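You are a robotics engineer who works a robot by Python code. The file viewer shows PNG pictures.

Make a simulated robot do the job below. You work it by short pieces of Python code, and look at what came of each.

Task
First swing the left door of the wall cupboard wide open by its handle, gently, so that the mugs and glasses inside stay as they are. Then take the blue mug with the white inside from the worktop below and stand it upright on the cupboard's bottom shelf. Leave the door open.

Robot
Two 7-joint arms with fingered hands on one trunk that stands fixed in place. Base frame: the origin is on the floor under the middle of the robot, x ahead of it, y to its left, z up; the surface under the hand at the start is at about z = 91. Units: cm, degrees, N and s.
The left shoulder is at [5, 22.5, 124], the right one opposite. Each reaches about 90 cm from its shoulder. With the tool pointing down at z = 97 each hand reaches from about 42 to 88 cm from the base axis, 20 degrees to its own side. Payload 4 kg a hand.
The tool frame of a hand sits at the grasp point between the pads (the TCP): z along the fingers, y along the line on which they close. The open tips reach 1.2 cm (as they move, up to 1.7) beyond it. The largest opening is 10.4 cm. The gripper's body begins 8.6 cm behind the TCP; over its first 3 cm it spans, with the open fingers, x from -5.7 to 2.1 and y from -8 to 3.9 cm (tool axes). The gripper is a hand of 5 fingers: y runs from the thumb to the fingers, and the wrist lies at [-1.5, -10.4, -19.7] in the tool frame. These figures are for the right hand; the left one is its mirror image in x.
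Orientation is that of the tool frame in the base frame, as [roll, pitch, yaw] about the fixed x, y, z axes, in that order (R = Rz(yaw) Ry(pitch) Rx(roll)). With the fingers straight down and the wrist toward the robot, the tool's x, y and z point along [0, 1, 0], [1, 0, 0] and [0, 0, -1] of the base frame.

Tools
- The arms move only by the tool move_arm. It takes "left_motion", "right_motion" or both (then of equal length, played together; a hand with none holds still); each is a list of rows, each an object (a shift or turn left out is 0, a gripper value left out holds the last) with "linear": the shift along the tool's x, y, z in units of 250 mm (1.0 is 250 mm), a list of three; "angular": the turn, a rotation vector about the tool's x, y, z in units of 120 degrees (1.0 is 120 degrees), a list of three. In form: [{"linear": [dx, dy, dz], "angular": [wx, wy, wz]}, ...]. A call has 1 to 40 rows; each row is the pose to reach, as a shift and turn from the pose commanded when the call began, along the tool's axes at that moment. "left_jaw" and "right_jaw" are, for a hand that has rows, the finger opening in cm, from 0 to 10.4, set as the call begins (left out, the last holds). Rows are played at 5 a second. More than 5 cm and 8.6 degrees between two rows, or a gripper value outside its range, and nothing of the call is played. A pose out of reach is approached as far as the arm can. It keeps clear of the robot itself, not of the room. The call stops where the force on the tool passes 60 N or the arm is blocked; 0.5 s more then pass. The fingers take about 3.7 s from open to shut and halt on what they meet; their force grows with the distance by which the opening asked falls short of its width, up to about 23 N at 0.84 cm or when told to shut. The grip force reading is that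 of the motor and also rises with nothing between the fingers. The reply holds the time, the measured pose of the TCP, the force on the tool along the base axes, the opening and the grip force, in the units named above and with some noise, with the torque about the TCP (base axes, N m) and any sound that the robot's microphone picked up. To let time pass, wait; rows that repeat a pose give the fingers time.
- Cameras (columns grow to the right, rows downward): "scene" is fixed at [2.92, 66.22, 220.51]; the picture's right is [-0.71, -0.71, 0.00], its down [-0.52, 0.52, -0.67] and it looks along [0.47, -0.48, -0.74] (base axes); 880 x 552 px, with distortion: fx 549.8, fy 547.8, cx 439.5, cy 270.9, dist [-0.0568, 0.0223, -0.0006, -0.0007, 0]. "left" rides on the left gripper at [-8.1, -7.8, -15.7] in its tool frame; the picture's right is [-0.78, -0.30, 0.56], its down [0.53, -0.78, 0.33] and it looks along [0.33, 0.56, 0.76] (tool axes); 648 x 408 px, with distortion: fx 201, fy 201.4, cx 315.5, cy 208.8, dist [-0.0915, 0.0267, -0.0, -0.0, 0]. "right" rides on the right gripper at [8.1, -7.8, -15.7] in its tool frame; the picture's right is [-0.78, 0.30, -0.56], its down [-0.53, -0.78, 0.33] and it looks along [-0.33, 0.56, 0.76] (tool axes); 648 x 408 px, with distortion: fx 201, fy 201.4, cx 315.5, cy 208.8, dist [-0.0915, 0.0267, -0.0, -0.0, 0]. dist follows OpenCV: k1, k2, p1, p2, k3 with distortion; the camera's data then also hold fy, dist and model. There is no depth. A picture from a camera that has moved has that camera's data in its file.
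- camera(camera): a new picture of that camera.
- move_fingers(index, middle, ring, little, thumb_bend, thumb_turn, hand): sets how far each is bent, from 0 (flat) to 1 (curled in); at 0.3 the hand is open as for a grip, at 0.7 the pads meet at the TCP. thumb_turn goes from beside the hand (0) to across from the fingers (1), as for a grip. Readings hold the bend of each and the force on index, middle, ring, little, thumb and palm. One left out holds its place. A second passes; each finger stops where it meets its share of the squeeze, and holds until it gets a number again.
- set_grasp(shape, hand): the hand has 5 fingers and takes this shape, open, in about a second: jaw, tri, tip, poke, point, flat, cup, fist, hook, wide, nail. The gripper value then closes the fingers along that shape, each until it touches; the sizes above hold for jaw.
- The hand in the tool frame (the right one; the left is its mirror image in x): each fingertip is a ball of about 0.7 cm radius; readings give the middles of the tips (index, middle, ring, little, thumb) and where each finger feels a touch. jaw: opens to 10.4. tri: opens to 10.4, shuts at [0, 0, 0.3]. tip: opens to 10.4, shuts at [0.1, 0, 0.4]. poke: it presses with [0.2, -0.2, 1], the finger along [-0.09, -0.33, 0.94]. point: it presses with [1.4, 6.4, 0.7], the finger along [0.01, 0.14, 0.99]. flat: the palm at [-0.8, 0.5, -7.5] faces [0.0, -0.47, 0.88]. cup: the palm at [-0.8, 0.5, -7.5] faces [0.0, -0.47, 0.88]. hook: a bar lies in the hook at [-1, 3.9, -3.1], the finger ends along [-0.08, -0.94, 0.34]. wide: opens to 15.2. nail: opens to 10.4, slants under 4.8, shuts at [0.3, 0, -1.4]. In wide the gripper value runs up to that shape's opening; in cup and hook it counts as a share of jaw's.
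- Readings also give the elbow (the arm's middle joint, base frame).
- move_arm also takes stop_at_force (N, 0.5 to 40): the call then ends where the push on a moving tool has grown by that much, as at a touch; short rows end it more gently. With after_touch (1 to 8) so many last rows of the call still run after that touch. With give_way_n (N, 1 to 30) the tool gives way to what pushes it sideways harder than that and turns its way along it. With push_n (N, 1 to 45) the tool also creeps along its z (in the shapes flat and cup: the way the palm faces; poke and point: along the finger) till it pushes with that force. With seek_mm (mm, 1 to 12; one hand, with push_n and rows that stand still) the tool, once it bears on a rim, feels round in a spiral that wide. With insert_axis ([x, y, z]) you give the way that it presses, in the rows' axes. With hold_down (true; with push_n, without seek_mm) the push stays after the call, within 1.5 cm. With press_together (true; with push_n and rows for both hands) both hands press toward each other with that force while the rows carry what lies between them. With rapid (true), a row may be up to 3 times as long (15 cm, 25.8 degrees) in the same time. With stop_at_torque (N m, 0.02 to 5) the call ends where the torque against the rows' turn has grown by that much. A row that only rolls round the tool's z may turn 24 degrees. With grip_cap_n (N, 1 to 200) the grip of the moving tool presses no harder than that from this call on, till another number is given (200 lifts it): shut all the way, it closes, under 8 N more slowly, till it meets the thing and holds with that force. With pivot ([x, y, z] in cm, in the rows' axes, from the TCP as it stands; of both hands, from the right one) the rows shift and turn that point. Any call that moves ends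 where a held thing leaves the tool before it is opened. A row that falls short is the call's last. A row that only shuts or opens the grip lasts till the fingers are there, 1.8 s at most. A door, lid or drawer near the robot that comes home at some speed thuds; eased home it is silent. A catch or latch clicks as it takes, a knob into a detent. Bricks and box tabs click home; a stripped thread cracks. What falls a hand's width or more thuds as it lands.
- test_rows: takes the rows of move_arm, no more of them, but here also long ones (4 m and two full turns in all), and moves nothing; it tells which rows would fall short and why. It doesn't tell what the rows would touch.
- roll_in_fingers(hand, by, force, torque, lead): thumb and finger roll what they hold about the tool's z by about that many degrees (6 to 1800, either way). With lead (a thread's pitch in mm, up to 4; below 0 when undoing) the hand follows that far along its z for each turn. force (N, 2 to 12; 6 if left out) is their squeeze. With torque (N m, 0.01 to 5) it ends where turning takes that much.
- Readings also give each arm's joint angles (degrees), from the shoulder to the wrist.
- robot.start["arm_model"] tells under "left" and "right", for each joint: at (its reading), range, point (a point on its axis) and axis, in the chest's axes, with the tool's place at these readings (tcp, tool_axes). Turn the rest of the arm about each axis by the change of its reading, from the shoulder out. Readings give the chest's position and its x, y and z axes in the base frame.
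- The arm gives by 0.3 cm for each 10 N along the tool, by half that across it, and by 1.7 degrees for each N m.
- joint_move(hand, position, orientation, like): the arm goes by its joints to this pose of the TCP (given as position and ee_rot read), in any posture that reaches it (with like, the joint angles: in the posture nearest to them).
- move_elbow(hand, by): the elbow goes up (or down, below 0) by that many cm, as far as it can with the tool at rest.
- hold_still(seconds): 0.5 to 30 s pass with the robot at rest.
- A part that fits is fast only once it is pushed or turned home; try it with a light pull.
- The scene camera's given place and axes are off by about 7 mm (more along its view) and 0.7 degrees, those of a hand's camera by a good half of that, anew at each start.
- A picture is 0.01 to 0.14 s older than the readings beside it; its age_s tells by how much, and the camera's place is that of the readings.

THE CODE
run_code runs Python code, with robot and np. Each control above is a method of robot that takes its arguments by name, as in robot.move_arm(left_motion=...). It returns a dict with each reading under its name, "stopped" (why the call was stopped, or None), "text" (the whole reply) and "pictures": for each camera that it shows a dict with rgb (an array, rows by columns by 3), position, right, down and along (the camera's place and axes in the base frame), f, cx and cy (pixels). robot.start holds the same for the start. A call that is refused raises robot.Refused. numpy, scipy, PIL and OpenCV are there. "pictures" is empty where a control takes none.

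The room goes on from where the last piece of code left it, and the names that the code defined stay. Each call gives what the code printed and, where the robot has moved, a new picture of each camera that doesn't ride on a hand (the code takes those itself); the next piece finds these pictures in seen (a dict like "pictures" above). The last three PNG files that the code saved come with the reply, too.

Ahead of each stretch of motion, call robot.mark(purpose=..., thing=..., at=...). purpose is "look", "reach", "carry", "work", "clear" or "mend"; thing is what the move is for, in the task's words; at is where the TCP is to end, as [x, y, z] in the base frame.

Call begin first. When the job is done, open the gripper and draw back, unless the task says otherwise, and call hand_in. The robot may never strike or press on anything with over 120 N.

Request:
begin()

```text
The code runs in /workdir/runs/start0.
clock: 0.0
left_position: [36.64, 28.29, 162.1]
left_ee_rot: [179.9, 0.0, 101.9]
left_wrist_force: [-0.6, -0.6, 0.0]
left_wrist_torque: [0.0, -0.01, 0.0]
left_width: 10.35
left_gripper_force: 0.1
left_shape: jaw
left_bend: [0.3, 0.3, 0.3, 0.3, 0.3, 0.97]
left_finger forces: [0.0, 0.1, 0.0, 0.0, 0.0, 0.0]
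left_fingertips: [[-0.64, 5.81, 0.25], [0.99, 5.91, 0.43], [2.76, 6.1, -0.04], [4.37, 5.7, -1.96], [-0.04, -5.92, 0.24]]
left_joint angles: [169.4, 30.7, -110.5, 56.8, 112.1, -115.2, 31.9]
left_elbow: [11.21, 38.73, 154.64]
right_position: [37.53, -10.96, 162.06]
right_ee_rot: [180.0, 0.0, 102.0]
right_wrist_force: [-0.2, -0.1, -0.7]
right_wrist_torque: [-0.03, 0.02, 0.01]
right_width: 10.38
right_gripper_force: 0.1
right_shape: jaw
right_bend: [0.3, 0.3, 0.3, 0.3, 0.3, 0.97]
right_finger forces: [0.0, 0.0, 0.0, 0.0, 0.0, 0.0]
right_fingertips: [[0.6, 5.79, 0.35], [-1.18, 5.98, 0.42], [-2.83, 5.85, -0.09], [-4.3, 5.71, -1.94], [0.01, -5.92, 0.12]]
right_joint angles: [154.5, 18.1, -80.5, 53.2, 108.3, -115.2, 33.9]
right_elbow: [19.34, -31.49, 154.44]
chest position: [-0.06, -0.01, 123.93]
chest axes: [[1.0, 0.0, 0.0], [0.0, 1.0, 0.0], [0.0, 0.0, 1.0]]
at 0 s; pictures: scene
```

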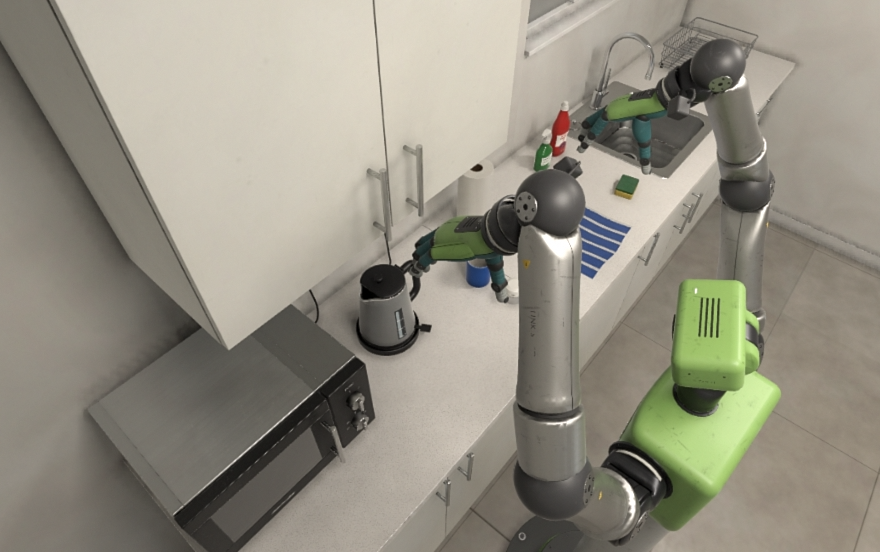

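```python
from PIL import Image
import cv2, json
print(robot.start.keys())
print(robot.start['arm_model'])
P={}
for c in ['scene','left','right']:
    r=robot.camera(camera=c)
    p=r['pictures'][c]; P[c]=p
    print({k:v for k,v in p.items() if k!='rgb'})
    im=Image.fromarray(p['rgb']); im=im.resize((im.width*2,im.height*2),Image.LANCZOS); im.save(c+'.png')
```

```text
dict_keys(['stopped', 'text', 'clock', 'left_position', 'left_ee_rot', 'left_wrist_force', 'left_wrist_torque', 'left_width', 'left_gripper_force', 'left_shape', 'left_bend', 'left_finger forces', 'left_fingertips', 'left_joint angles', 'left_elbow', 'right_position', 'right_ee_rot', 'right_wrist_force', 'right_wrist_torque', 'right_width', 'right_gripper_force', 'right_shape', 'right_bend', 'right_finger forces', 'right_fingertips', 'right_joint angles', 'right_elbow', 'chest position', 'chest axes', 'pictures', 'arm_model'])
{'left': {'at': [169.35, 30.74, -110.48, 56.79, 112.08, -115.17, 31.86], 'range': [[-66.0, 170.0], [-23.0, 147.0], [-147.0, 147.0], [2.0, 144.0], [-164.0, 164.0], [-115.0, 115.0], [-172.0, 172.0]], 'point': [[5.0, 15.5, 0.0], [5.0, 22.5, 0.0], [6.67, 27.87, 8.87], [11.42, 38.78, 30.38], [15.95, 36.36, 39.82], [26.02, 27.53, 57.82], [29.26, 28.21, 53.43]], 'axis': [[0.0, -1.0, 0.0], [-0.9828, 0.0, 0.1848], [-0.1588, -0.5112, -0.8447], [0.8876, 0.3007, -0.3489], [-0.4487, 0.3936, -0.8023], [-0.2373, -0.918, -0.3177], [-0.589, -0.1241, 0.7986]], 'slides': [False, False, False, False, False, False, False], 'tcp': [36.55, 28.21, 38.1], 'tool_axes': [[-0.2063, 0.9785, 0.0], [0.9785, 0.2063, 0.0001], [0.0001, 0.0, -1.0]]}, 'right': {'at': [154.51, 18.06, -80.52, 53.16, 108.28, -115.17, 33.94], 'range': [[-66.0, 170.0], [-23.0, 147.0], [-147.0, 147.0], [2.0, 144.0], [-164.0, 164.0], [-115.0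, 115.0], [-172.0, 172.0]], 'point': [[5.0, -15.5, 0.0], [5.0, -22.5, 0.0], [9.3, -25.76, 9.01], [19.29, -31.48, 30.73], [22.41, -27.13, 40.05], [27.61, -14.46, 57.83], [30.85, -13.78, 53.44]], 'axis': [[0.0, -1.0, 0.0], [0.9026, 0.0, -0.4304], [0.4092, -0.31, 0.8582], [-0.9123, -0.1567, 0.3784], [0.2316, 0.5646, 0.7922], [0.6068, -0.7204, 0.336], [0.5897, 0.1245, -0.798]], 'slides': [False, False, False, False, False, False, False], 'tcp': [37.54, -10.83, 38.12], 'tool_axes': [[-0.2059, 0.9786, 0.0006], [0.9786, 0.2059, 0.0011], [0.0009, 0.0008, -1.0]]}}
{'position': array([  2.92,  66.22, 220.51]), 'right': array([-0.7085, -0.7057,  0.    ]), 'down': array([-0.5226,  0.5247, -0.672 ]), 'along': array([ 0.4743, -0.4761, -0.7405]), 'f': 549.8, 'cx': 439.5, 'cy': 270.9, 'fy': 547.8, 'dist': array([-0.0568,  0.0223, -0.0006, -0.0007,  0.    ]), 'model': 'radial', 'age_s': 0.068}
{'position': array([ 30.59,  18.46, 177.65]), 'right': array([-0.1293, -0.8198, -0.5579]), 'down': array([-0.871 ,  0.3628, -0.3313]), 'along': array([ 0.474 ,  0.4431, -0.761 ]), 'f': 201.0, 'cx': 315.5, 'cy': 208.8, 'fy': 201.4, 'dist': array([-0.0915,  0.0267, -0.    , -0.    ,  0.    ]), 'model': 'radial', 'age_s': 0.02}
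{'position': array([ 28.2 ,  -4.57, 177.83]), 'right': array([ 0.4492, -0.6988,  0.5568]), 'down': array([-0.6493, -0.6834, -0.3339]), 'along': array([ 0.6138, -0.2114, -0.7606]), 'f': 201.0, 'cx': 315.5, 'cy': 208.8, 'fy': 201.4, 'dist': array([-0.0915,  0.0267, -0.    , -0.    ,  0.    ]), 'model': 'radial', 'age_s': 0.036}
at 0 s; pictures: scene.png, left.png, right.png
```

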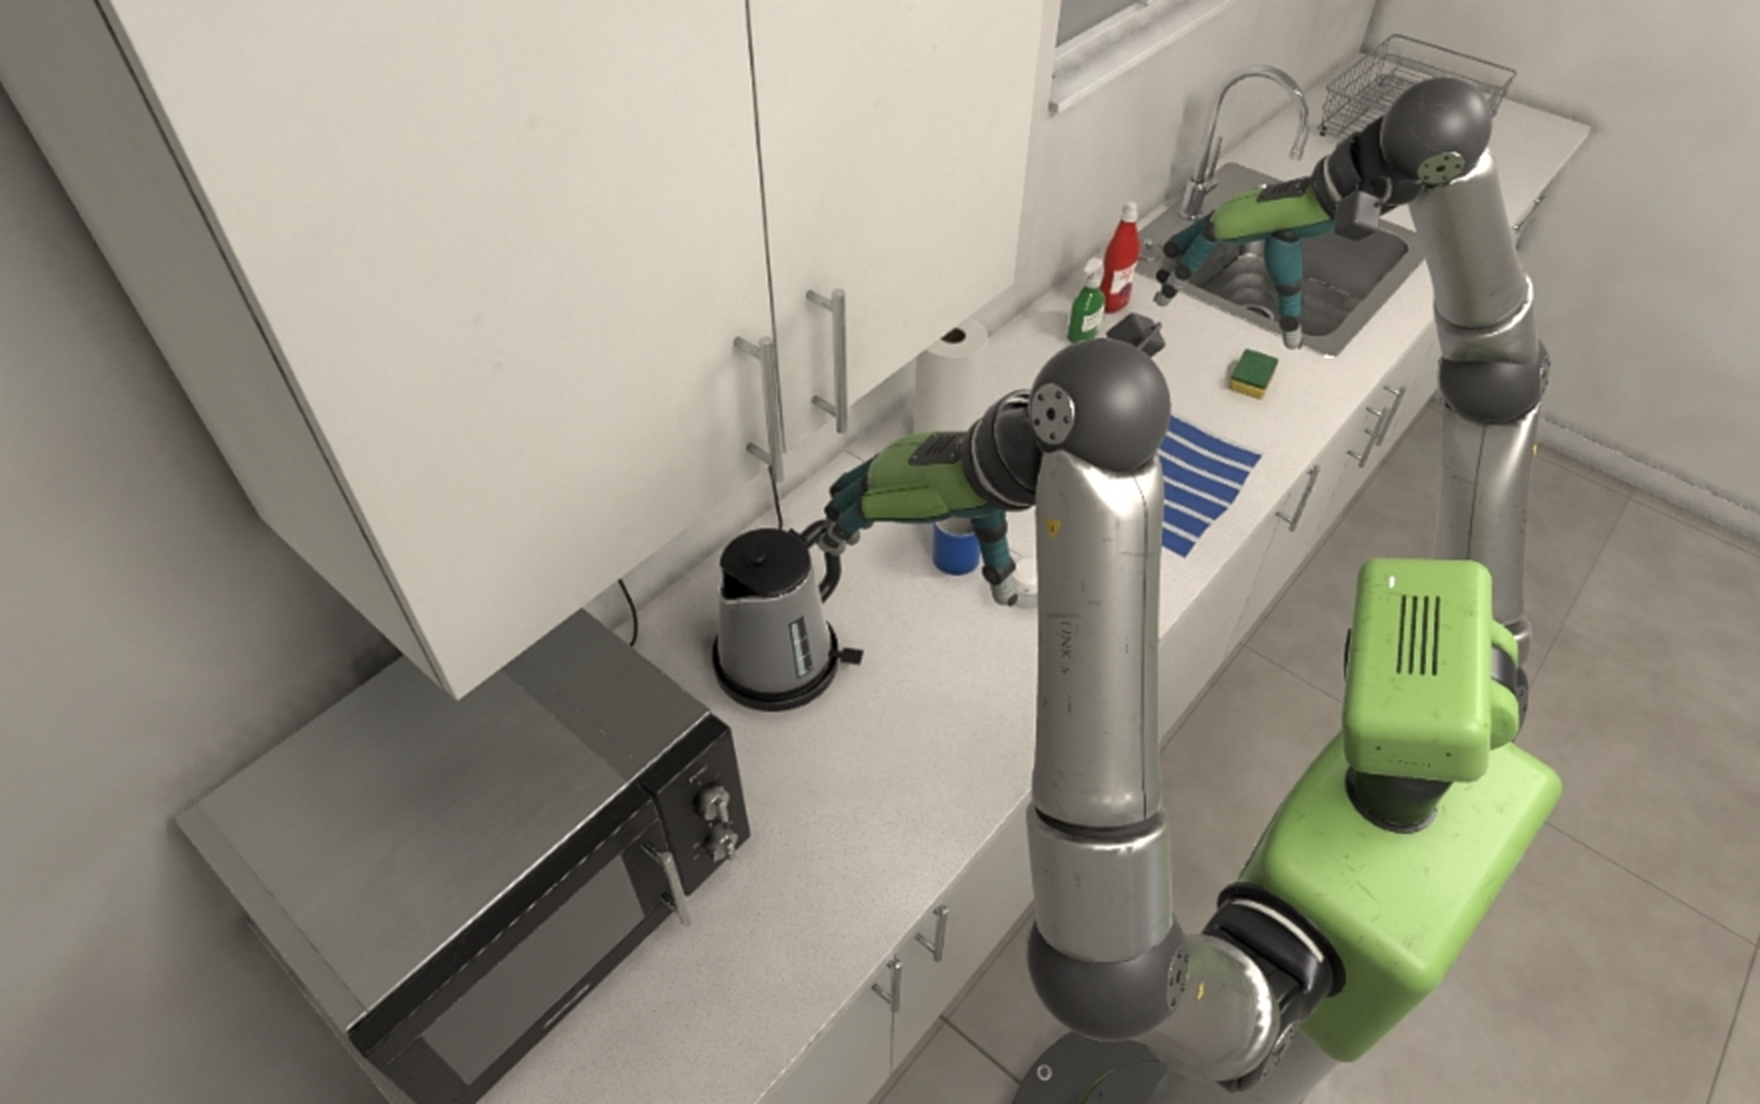

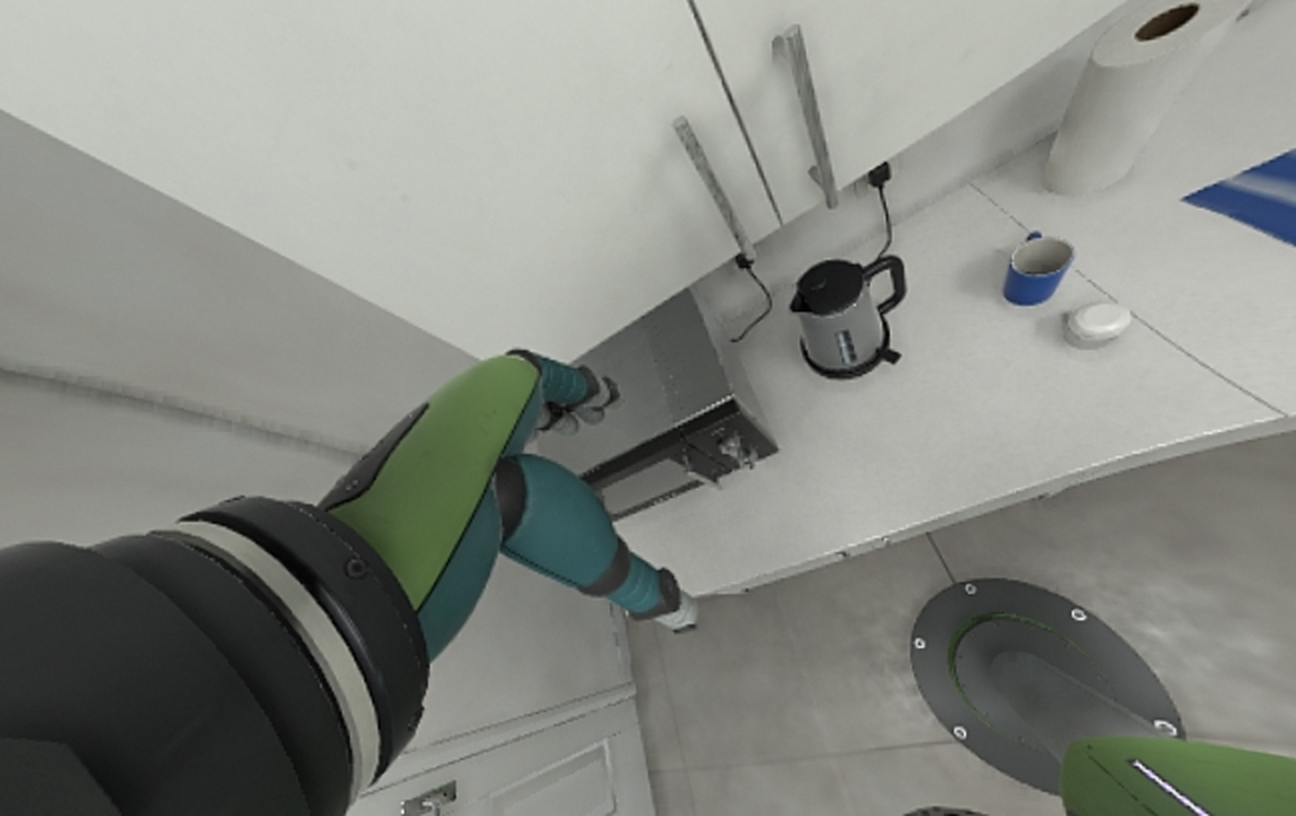

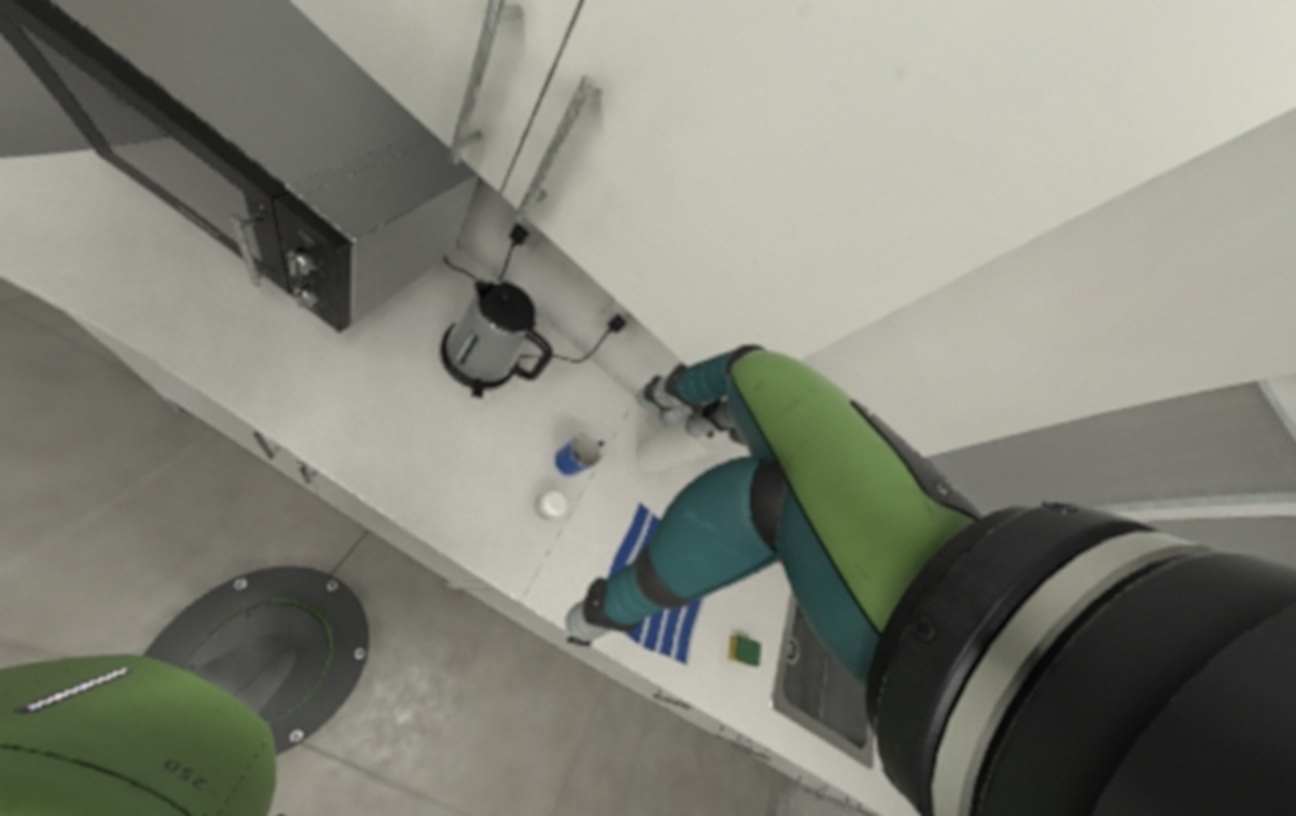

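```python
from scipy.spatial.transform import Rotation as Rot
from scipy.optimize import least_squares
np.set_printoptions(precision=2,suppress=True)
def K(p): return np.array([[p['f'],0,p['cx']],[0,p['fy'],p['cy']],[0,0,1]])
def Rc(p): return np.array([p['right'],p['down'],p['along']])
def ray(p,uv):
    n=cv2.undistortPointsIter(np.array([[uv]],float),K(p),np.array(p['dist'],float),None,None,(3,100,1e-9))[0,0]
    d=Rc(p).T@np.array([n[0],n[1],1]); return np.array(p['position'],float),d/np.linalg.norm(d)
def proj(p,X):
    X=np.atleast_2d(np.array(X,float)); c=(X-p['position'])@Rc(p).T
    uv,_=cv2.projectPoints(c,np.zeros(3),np.zeros(3),K(p),np.array(p['dist'],float)); return uv[:,0,:]
def tri(obs):
    A=np.zeros((3,3));b=np.zeros(3);R=[]
    for p,uv in obs:
        o,d=ray(p,uv);M=np.eye(3)-np.outer(d,d);A+=M;b+=M@o;R.append((M,o))
    X=np.linalg.solve(A,b); return X,np.array([np.linalg.norm(M@(X-o)) for M,o in R])
def onz(p,uv,z):
    o,d=ray(p,uv); return o+d*(z-o[2])/d[2]
def crop(p,box,s,name,grid=10):
    x0,y0,x1,y1=box
    a=cv2.resize(p['rgb'][y0:y1,x0:x1],None,fx=s,fy=s,interpolation=cv2.INTER_CUBIC).copy()
    for x in range((x0+grid-1)//grid*grid,x1,grid):
        X=int((x-x0+.5)*s); cv2.line(a,(X,0),(X,8),(255,0,0),1); cv2.putText(a,str(x),(X-12,20),0,.4,(255,0,0),1)
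        for y in range((y0+grid-1)//grid*grid,y1,grid):
            cv2.circle(a,(X,int((y-y0+.5)*s)),1,(255,0,0),-1)
    for y in range((y0+grid-1)//grid*grid,y1,grid):
        Y=int((y-y0+.5)*s); cv2.line(a,(0,Y),(8,Y),(255,0,0),1); cv2.putText(a,str(y),(10,Y+4),0,.4,(255,0,0),1)
    Image.fromarray(a).save(name); return a
crop(P['scene'],(350,130,450,260),8,'a.png')
crop(P['left'],(320,0,440,140),8,'b.png')
crop(P['right'],(205,0,325,130),8,'c.png');
```

```text
at 0 s; pictures: a.png, b.png, c.png
```

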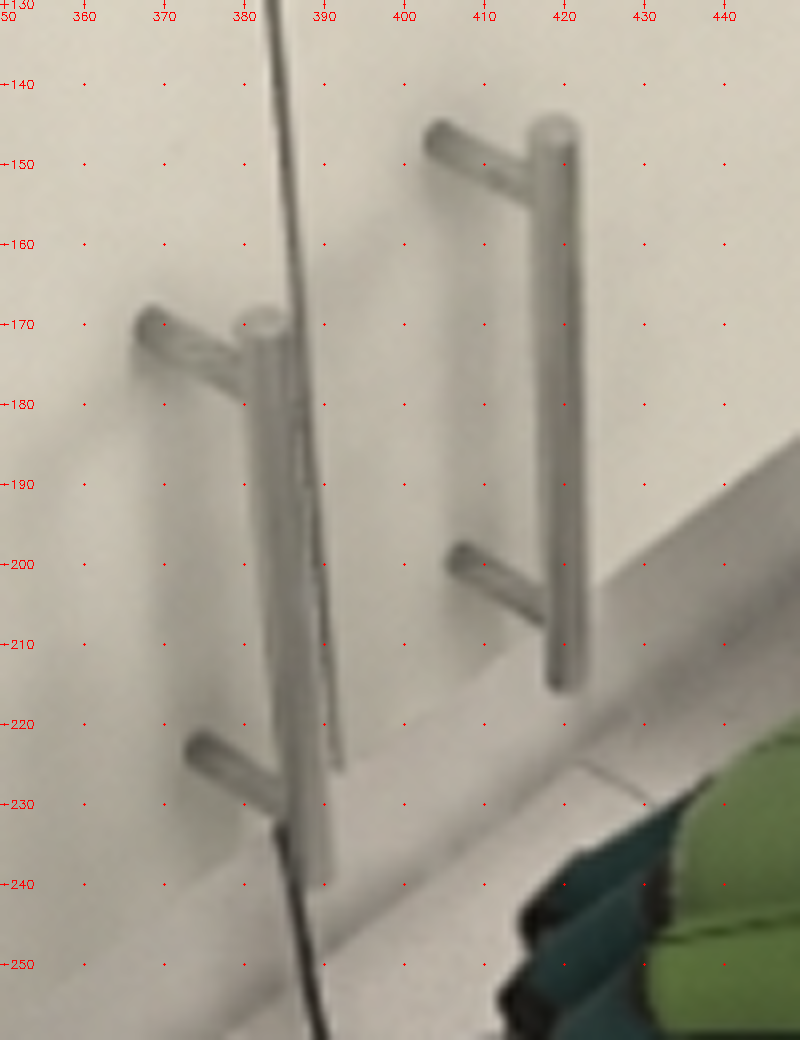

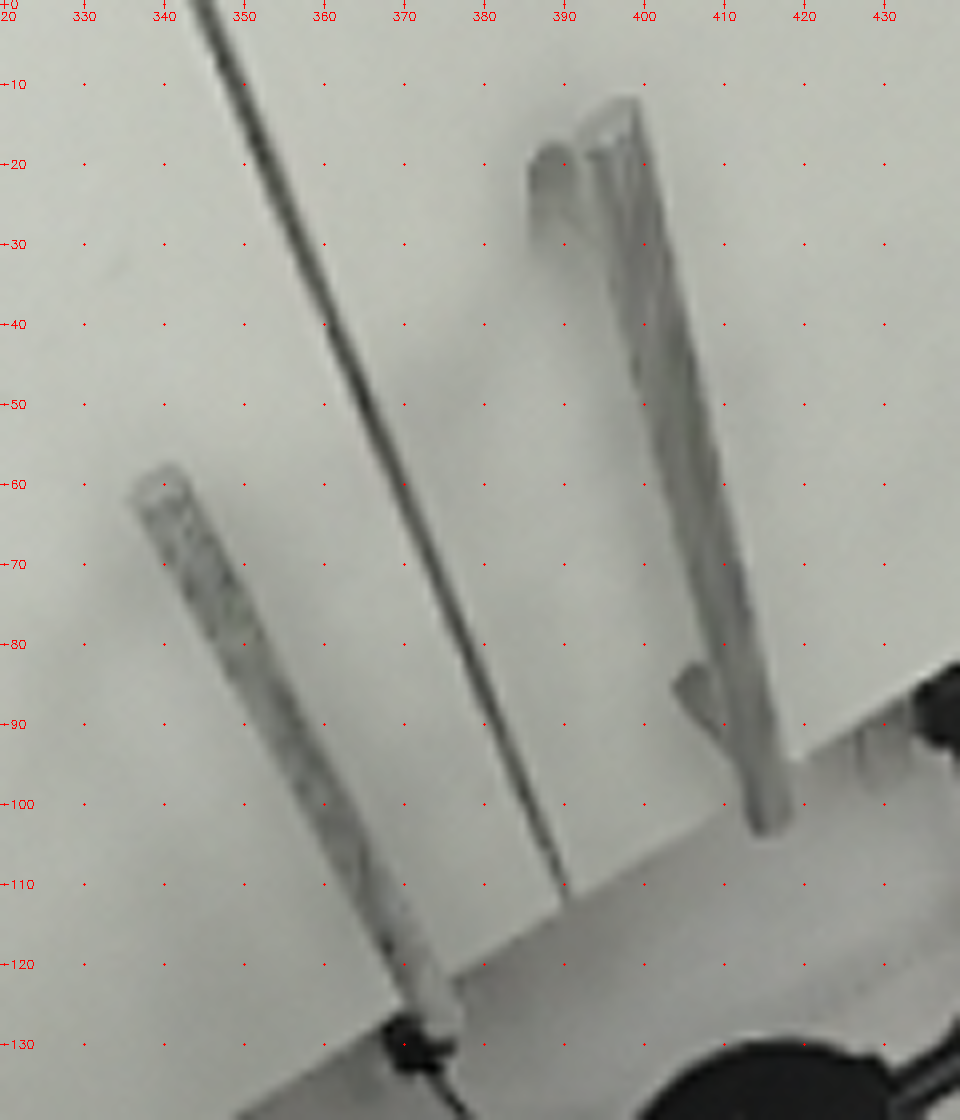

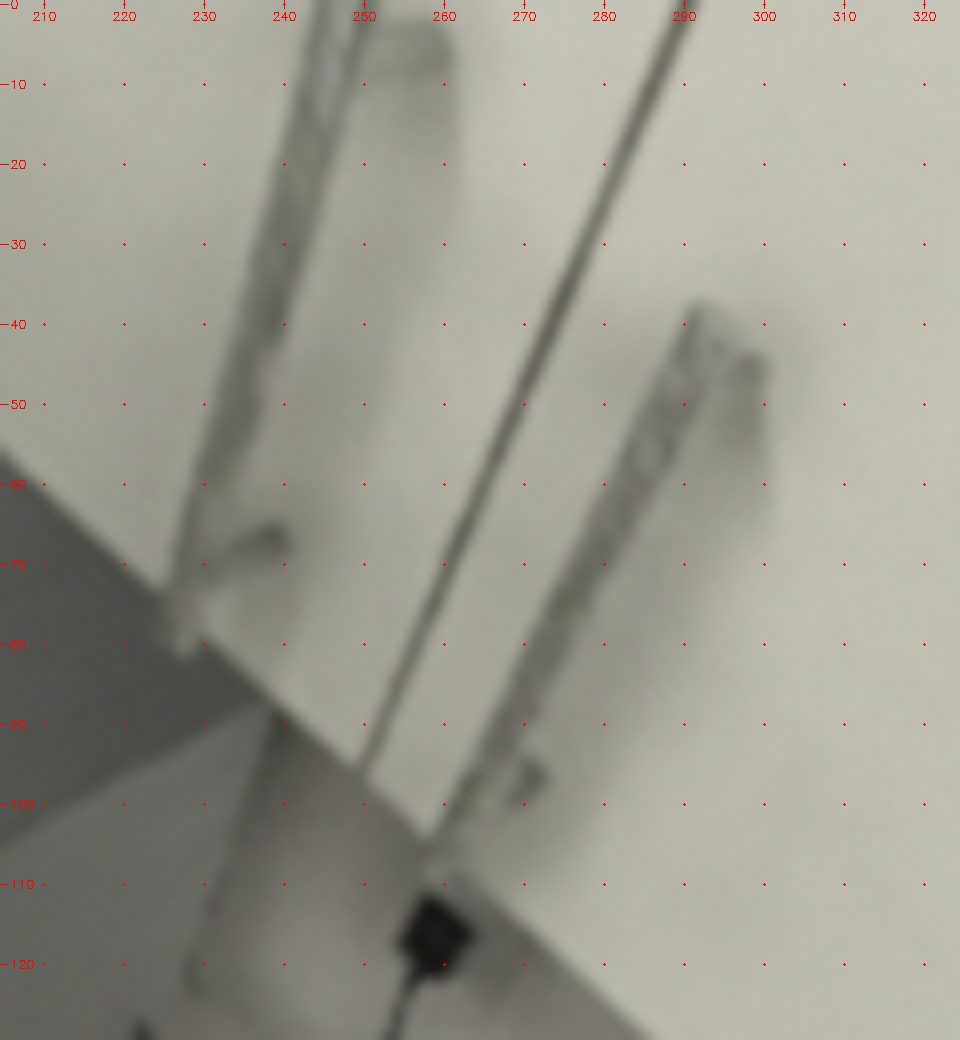

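```python
S,L,Rr=P['scene'],P['left'],P['right']
pts={
'Ltop':[(S,(382.4,170)),(L,(339.3,60.3))],
'Lbot':[(S,(388.3,238.6)),(L,(374.5,128)),(Rr,(227,79.5))],
'Rtop':[(S,(418.7,146)),(L,(395.5,15)),(Rr,(294,40))],
'Rbot':[(S,(420.3,214.3)),(L,(415.7,102)),(Rr,(259.5,108.5))],
'gapbot':[(S,(391.9,226)),(L,(390.5,112.3)),(Rr,(249.6,96.5))],
'Lpost_top':[(S,(368.3,170.3)),(Rr,(258.5,5.5))],
'Lpost_bot':[(S,(374.6,223)),(Rr,(239,67))],
'Rpost_top':[(S,(404.5,146.8)),(L,(388.3,21)),(Rr,(298,46))],
'Rpost_bot':[(S,(407.2,199.4)),(L,(406,84.7)),(Rr,(271,96.5))],
'mw_top':[(S,(355.5,357)),(L,(366,197.5)),(Rr,(176,119.5))],
'mw_bot':[(S,(374.5,418)),(L,(389,225)),(Rr,(171,165))],
'mugrim':[(L,(521,128)),(Rr,(293,225.5))],
'white':[(L,(549,161)),(Rr,(277,252))],
'kettleknob':[(S,(379,277.5)),(L,(409,141.5)),(Rr,(252,148))],
}
for k,o in pts.items(): print(k,*tri(o))
crop(P['scene'],(440,240,540,320),10,'a.png')
crop(P['left'],(485,100,585,190),10,'b.png')
crop(P['right'],(250,200,330,270),12,'c.png');
```

```text
Ltop [ 62.9   19.81 162.11] [0.85 0.85]
Lbot [ 63.42  19.64 145.25] [0.82 0.86 0.54]
Rtop [ 64.19  10.48 161.54] [1.08 0.92 0.35]
Rbot [ 64.08  10.61 145.39] [0.85 0.94 0.48]
gapbot [ 67.38  15.38 143.04] [0.9  0.86 0.61]
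Lpost_top [ 67.06  19.55 159.91] [0.67 0.67]
Lpost_bot [ 66.97  19.5  147.36] [0.56 0.56]
Rpost_top [ 67.73  10.82 159.74] [1.12 0.96 0.38]
Rpost_bot [ 67.57  10.86 147.34] [0.88 0.89 0.48]
mw_top [ 62.93  32.2  118.82] [0.25 0.63 0.53]
mw_bot [60.54 31.98 93.48] [0.32 0.78 0.5 ]
mugrim [ 77.85 -23.04  95.14] [0.12 0.12]
white [ 65.37 -26.07  87.77] [0.11 0.11]
kettleknob [ 78.11  12.46 116.45] [0.77 1.03 0.87]
at 0 s; pictures: a.png, b.png, c.png
```

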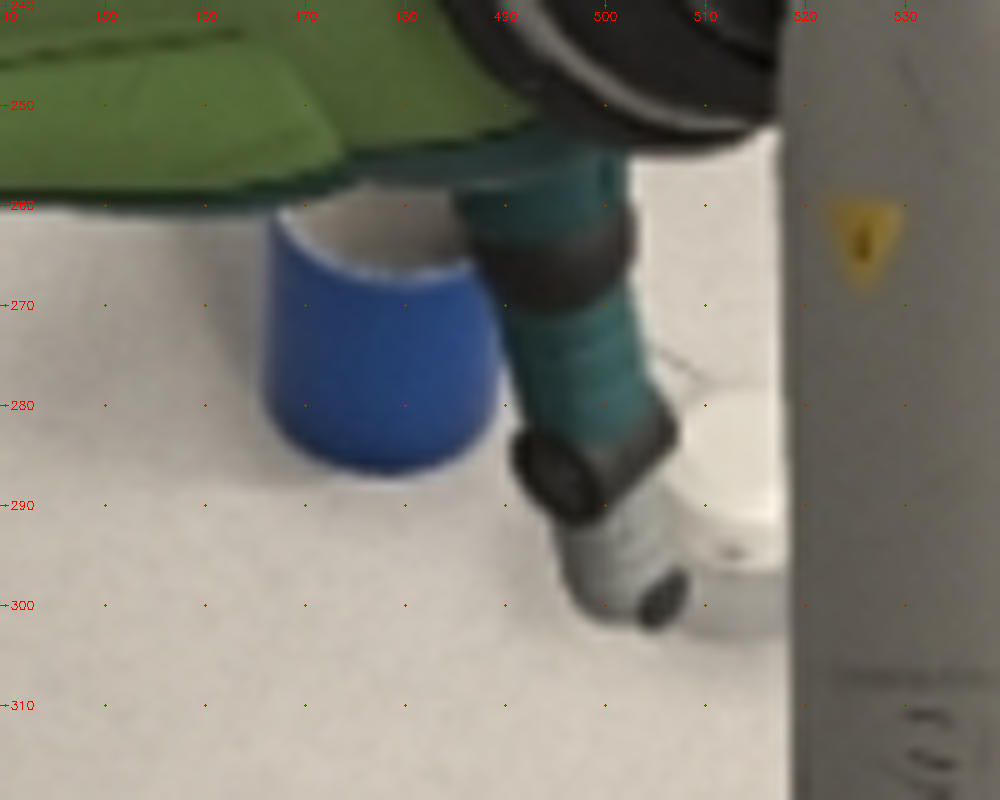

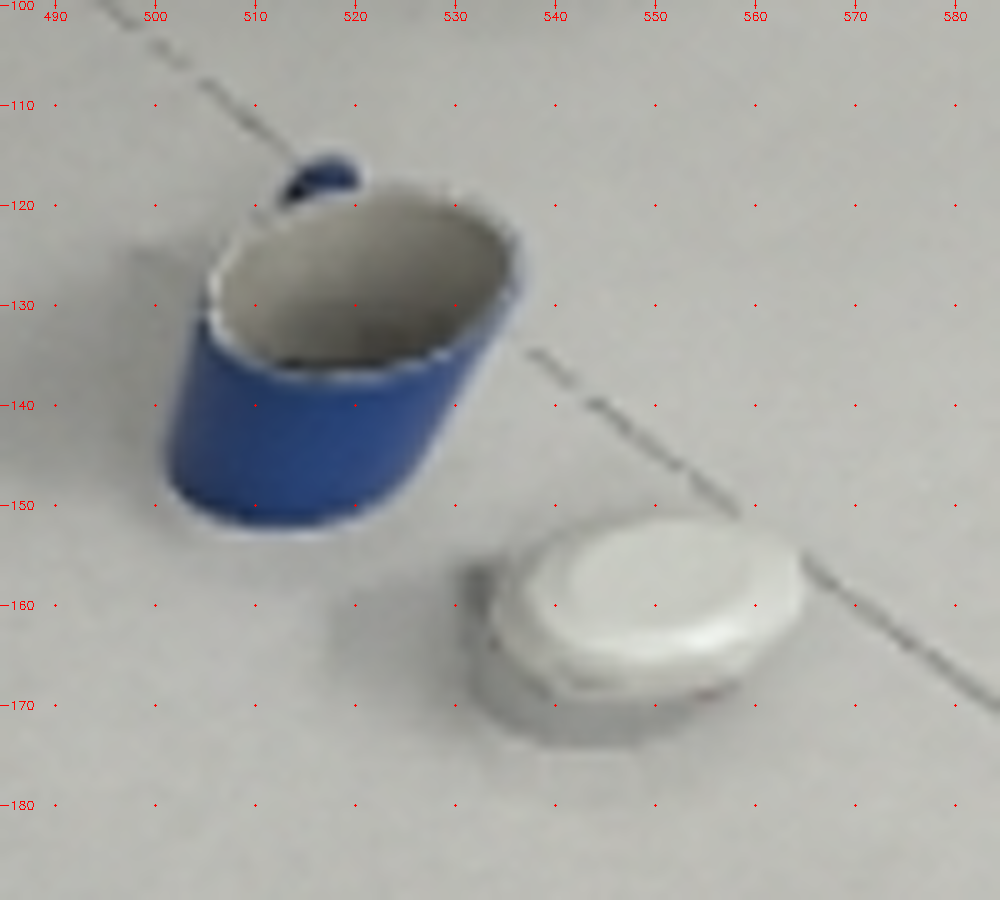

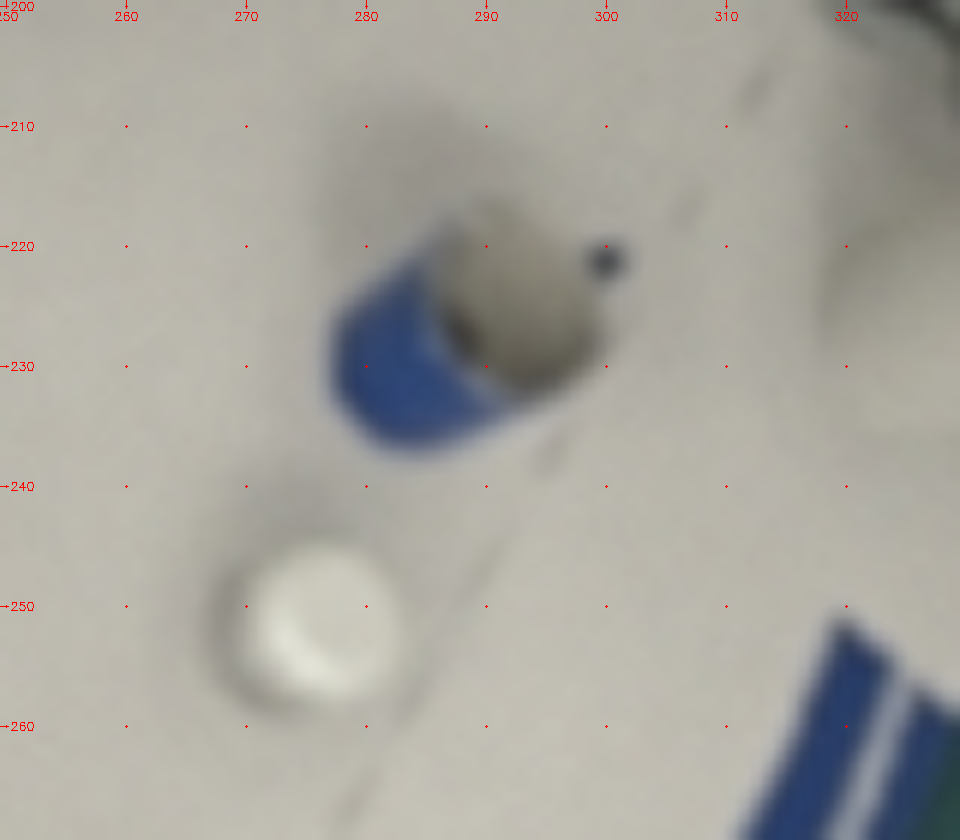

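```python
st=robot.start
def pose(r,h): return np.array(r[h+'_position'],float),Rot.from_euler('xyz',r[h+'_ee_rot'],degrees=True).as_matrix()
def tips(r,h):
    p,R=pose(r,h); return p+np.array(r[h+'_fingertips'])@R.T
for h in ['left','right']:
    print(h,proj(S,tips(st,h)),proj(P[h],tips(st,h)))
a=crop(S,(400,230,530,315),7,'a.png')
b=crop(S,(560,110,690,185),7,'b.png')
Image.fromarray(np.vstack([a,b])).save('a.png')
a=crop(L,(255,170,365,330),6,'b.png')
b=crop(Rr,(270,170,380,330),6,'b.png')
Image.fromarray(np.hstack([a,b])).save('b.png')
a=crop(S,(115,240,255,360),6,'c.png')
b=crop(S,(450,70,560,190),6,'c.png')
Image.fromarray(np.hstack([a,b])).save('c.png')
```

```text
left [[428.16 265.07]
 [421.31 272.57]
 [413.1  277.57]
 [408.32 276.86]
 [496.82 301.82]] [[304.19 196.75]
 [294.14 204.61]
 [279.96 210.22]
 [258.51 215.14]
 [337.11 308.91]]
right [[576.85 154.61]
 [579.67 149.75]
 [584.37 143.27]
 [590.12 131.14]
 [640.95 174.  ]] [[323.74 198.64]
 [335.63 206.16]
 [348.72 213.19]
 [369.22 215.85]
 [291.51 310.55]]
at 0 s; pictures: a.png, b.png, c.png
```

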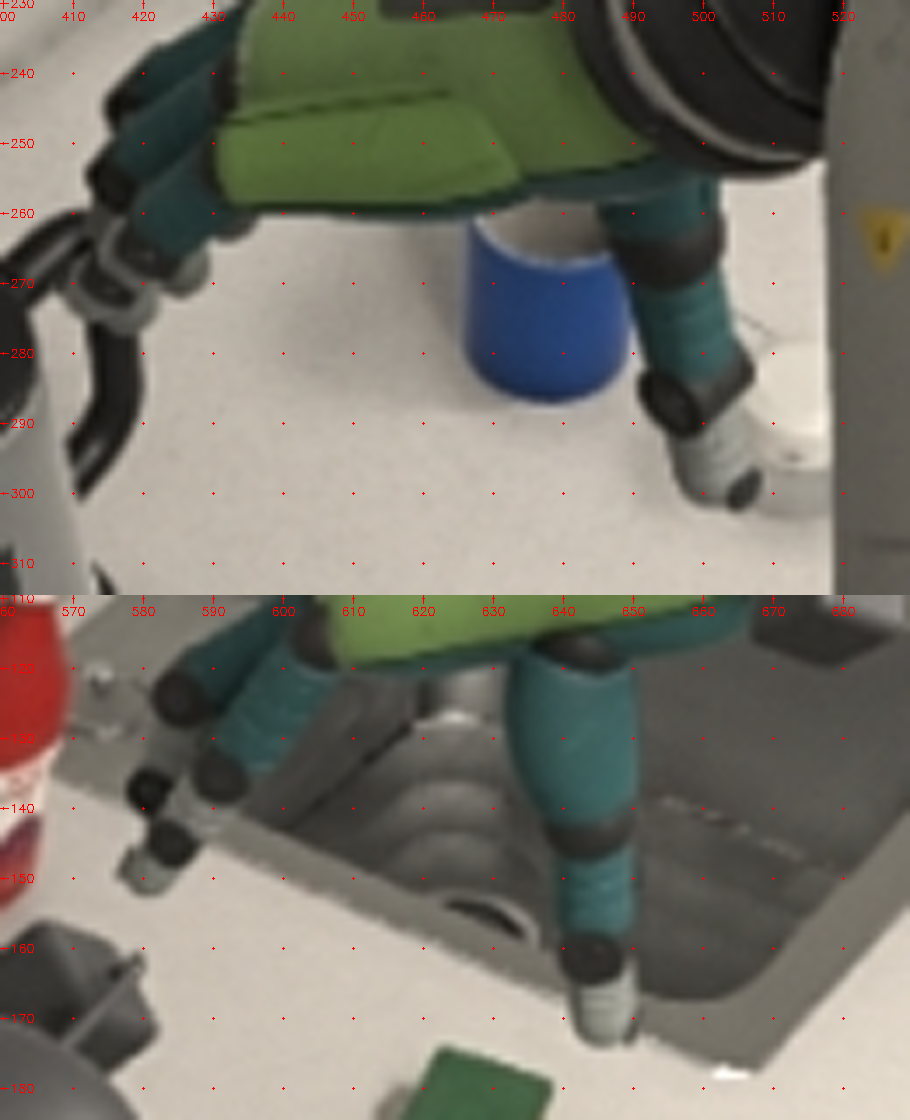

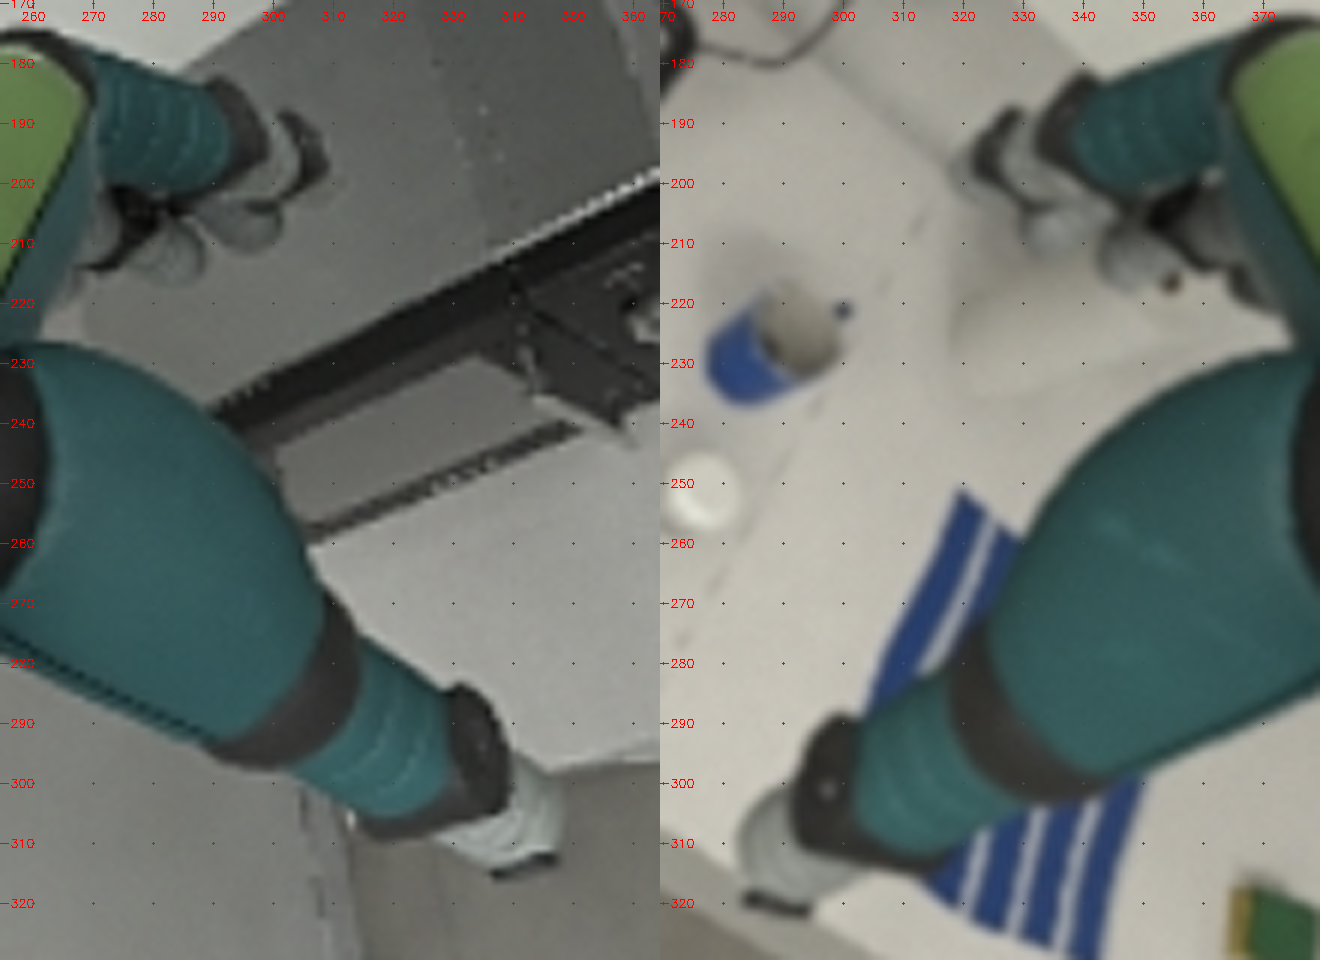

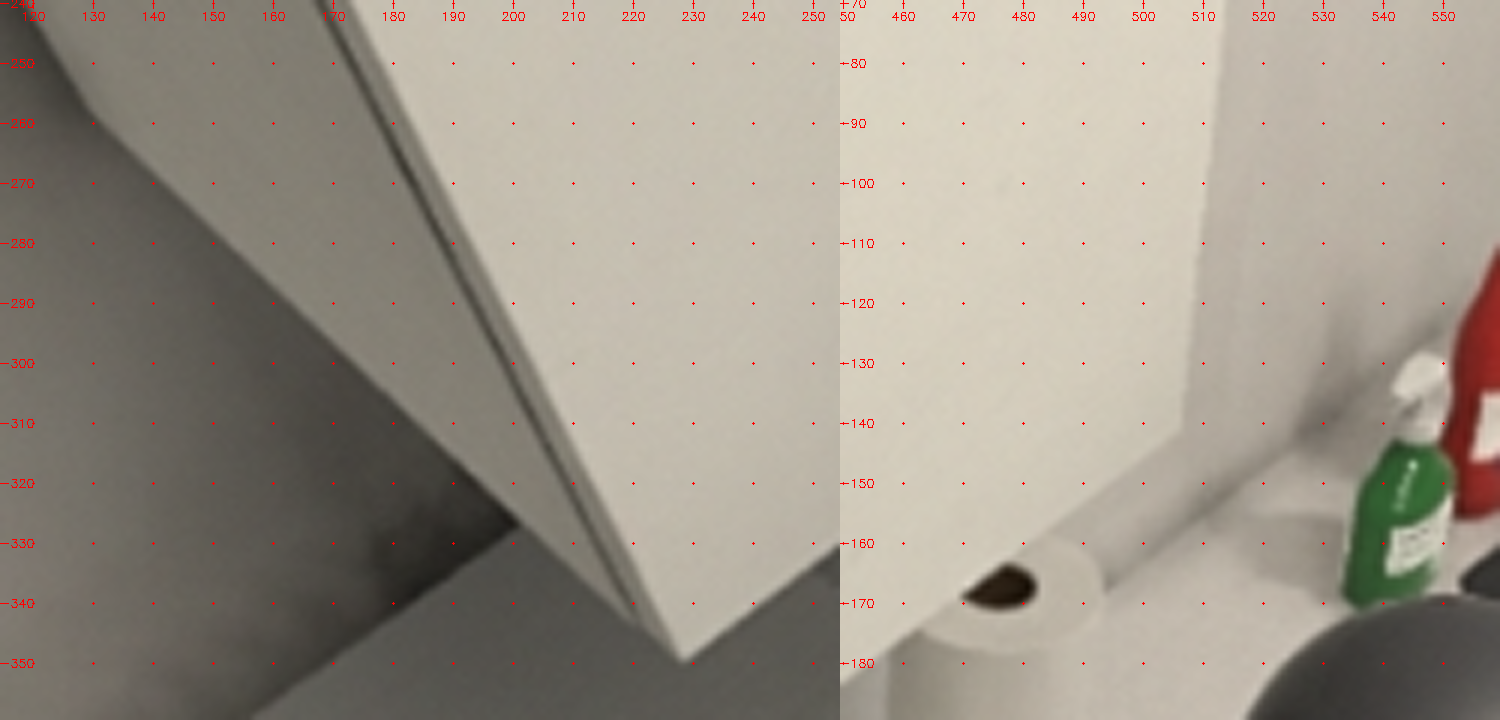

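```python
def corr(p,x):
    q=dict(p); R0=Rc(p); U,_,Vt=np.linalg.svd(R0); R0=U@Vt
    q['position']=np.array(p['position'])+R0.T@x[:3]
    R1=Rot.from_rotvec(np.radians(x[3:])).as_matrix()@R0
    q['right'],q['down'],q['along']=R1; return q
tl,tr=tips(st,'left'),tips(st,'right')
known=[('scene',S,tl[4],(501.5,297.5),1.2),('scene',S,tl[1],(425.5,268),1.2),('scene',S,tl[2],(417.5,273.3),1.2),('scene',S,tl[0],(432.5,260.5),1.5),
('scene',S,tr[0],(580.5,149),1.2),('scene',S,tr[4],(645,170.3),1.2),
('left',L,tl[1],(295.5,205),2),('left',L,tl[2],(282,210.5),2),('left',L,tl[4],(340,305.5),3),
('right',Rr,tr[1],(335.8,206.5),2),('right',Rr,tr[2],(349,212),2),('right',Rr,tr[4],(291,310.5),3)]
nm={id(S):'scene',id(L):'left',id(Rr):'right'}
free={k:[(nm[id(p)],p,uv) for p,uv in o] for k,o in pts.items() if k in['mw_top','mw_bot','kettleknob']}
free['mugrim']=[('left',L,(521,127.6)),('right',Rr,(292.5,224.5)),('scene',S,(478.6,258.5))]
free['white']=[('left',L,(550.5,157)),('right',Rr,(277.5,250)),('scene',S,(515,285.5))]
free['roll']=[('left',L,(584,10.5)),('scene',S,(476,167.2))]
free['sponge']=[('right',Rr,(374,325.5)),('scene',S,(627.5,183.5))]
# cupboard model: origin gap bottom (x,y,z), yaw, w(door width), hy, standoff, ztop, zbot, zpost top, zpost bot
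def cupb(g):
    O=g[:3];a=np.radians(g[3]);ex=np.array([np.cos(a),np.sin(a),0]);ey=np.array([-np.sin(a),np.cos(a),0]);ez=np.array([0,0,1.])
    w,hy,so,zt,zb,pt,pb=g[4:11]
    d={'gapbot':O,'cornerL':O+w*ey,'cornerR':O-w*ey}
    for s,n in[(1,'L'),(-1,'R')]:
        d[n+'top']=O+s*hy*ey-so*ex+zt*ez;d[n+'bot']=O+s*hy*ey-so*ex+zb*ez
        d[n+'post_top']=O+s*hy*ey+pt*ez;d[n+'post_bot']=O+s*hy*ey+pb*ez
    return d
cobs=[(k,nm[id(p)],p,uv) for k,o in pts.items() if k[0] in 'LRg' for p,uv in o]+[('cornerL','scene',S,(228.2,349.8)),('cornerR','scene',S,(506.5,141.3))]
idx={'scene':0,'left':6,'right':12}
fk=list(free)
def res(x):
    r=[]
    C=lambda c,p:corr(p,x[idx[c]:idx[c]+6])
    r+=list(x[0:3]/np.array([.5,.5,.9]))+list(x[3:6]/.5)
    for i in(6,12): r+=list(x[i:i+3]/np.array([.3,.3,.45]))+list(x[i+3:i+6]/.3)
    for c,p,X,uv,s in known: r+=list((proj(C(c,p),X)[0]-uv)/s)
    d=cupb(x[18:29])
    for k,c,p,uv in cobs: r+=list((proj(C(c,p),d[k])[0]-uv)/.8)
    for i,k in enumerate(fk):
        for c,p,uv in free[k]: r+=list((proj(C(c,p),x[29+3*i:32+3*i])[0]-uv)/1.0)
    return np.array(r)
x0=np.r_[np.zeros(18),67.4,15.3,143,0,45,4.5,3.5,19,2,17,4,np.concatenate([tri([(p,uv) for c,p,uv in free[k]])[0] for k in fk])]
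sol=least_squares(res,x0,loss='soft_l1');x=sol.x
sd=np.sqrt(np.diag(np.linalg.inv(sol.jac.T@sol.jac)))
print(x[:18].reshape(3,6));print(x[18:29],sd[18:29]);print(cupb(x[18:29]))
for i,k in enumerate(fk):print(k,x[29+3*i:32+3*i],sd[29+3*i:32+3*i])
print(sol.fun)
CX={c:x[i:i+6].copy() for c,i in idx.items()}
```

```text
[[-0.54  0.46  0.78  0.19  0.02  0.21]
 [-0.21 -0.11 -1.05  0.   -0.34 -0.2 ]
 [ 0.11 -0.05 -0.32  0.03  0.03 -0.39]]
[ 67.92  15.44 142.52   4.48  39.78   4.64   3.63  18.86   2.25  16.99
   4.24] [0.28 0.16 0.35 0.32 0.28 0.04 0.14 0.22 0.2  0.19 0.16]
{'gapbot': array([ 67.92,  15.44, 142.52]), 'cornerL': array([ 64.81,  55.09, 142.52]), 'cornerR': array([ 71.03, -24.22, 142.52]), 'Ltop': array([ 63.94,  19.78, 161.38]), 'Lbot': array([ 63.94,  19.78, 144.77]), 'Lpost_top': array([ 67.56,  20.06, 159.5 ]), 'Lpost_bot': array([ 67.56,  20.06, 146.76]), 'Rtop': array([ 64.66,  10.53, 161.38]), 'Rbot': array([ 64.66,  10.53, 144.77]), 'Rpost_top': array([ 68.28,  10.81, 159.5 ]), 'Rpost_bot': array([ 68.28,  10.81, 146.76])}
mw_top [ 63.27  32.51 117.98] [0.42 0.27 0.67]
mw_bot [60.72 32.21 92.36] [0.54 0.33 1.14]
kettleknob [ 78.92  12.4  115.35] [0.66 0.33 0.91]
mugrim [ 74.63 -21.52 100.57] [0.94 0.84 1.6 ]
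white [ 62.09 -23.5   97.06] [0.78 0.88 1.73]
roll [ 92.8  -39.02 114.94] [2.8  2.82 3.12]
sponge [ 65.51 -92.16  94.22] [3.04 7.32 6.26]
[-1.07  0.92  0.87  0.37  0.04  0.43 -0.69 -0.36 -2.34  0.01 -1.12 -0.65
  0.37 -0.17 -0.71  0.09  0.11 -1.3  -0.03 -0.23 -0.32 -0.38 -0.53 -0.66
 -0.32 -0.32  0.96  0.7   1.15 -0.65  0.06  0.38 -0.    0.33 -0.87 -0.5
 -0.65 -0.04 -0.77  0.64  0.14 -0.41 -0.29  0.22 -0.52 -0.1   0.32  0.48
  0.46 -0.92 -0.43 -0.55 -0.3   0.17 -0.73  0.27  0.06 -0.07  0.36  0.35
  0.57 -0.5  -0.1   0.27  0.59  0.74  0.4  -0.13  0.11 -0.8   0.03  0.2
  0.57  0.   -0.22  0.19  0.41 -0.09 -0.39  0.36  0.01 -0.27  0.17  0.15
 -0.24  0.07  0.09  0.03  0.22  0.06  0.42  0.09  0.48 -0.32 -0.46 -0.65
  0.23  0.86 -0.21  0.31 -0.54 -0.43  0.21 -0.14 -0.95  0.97 -0.02  0.31
  0.59  0.12  0.35 -0.86 -0.52  0.42  0.28  0.43  0.23 -0.5   0.15  1.23
  0.07  0.43 -0.76 -0.85 -0.02 -0.08 -0.01  0.13 -0.02  0.04 -0.03 -0.02]
at 0 s; pictures: none, as the robot has not moved
```

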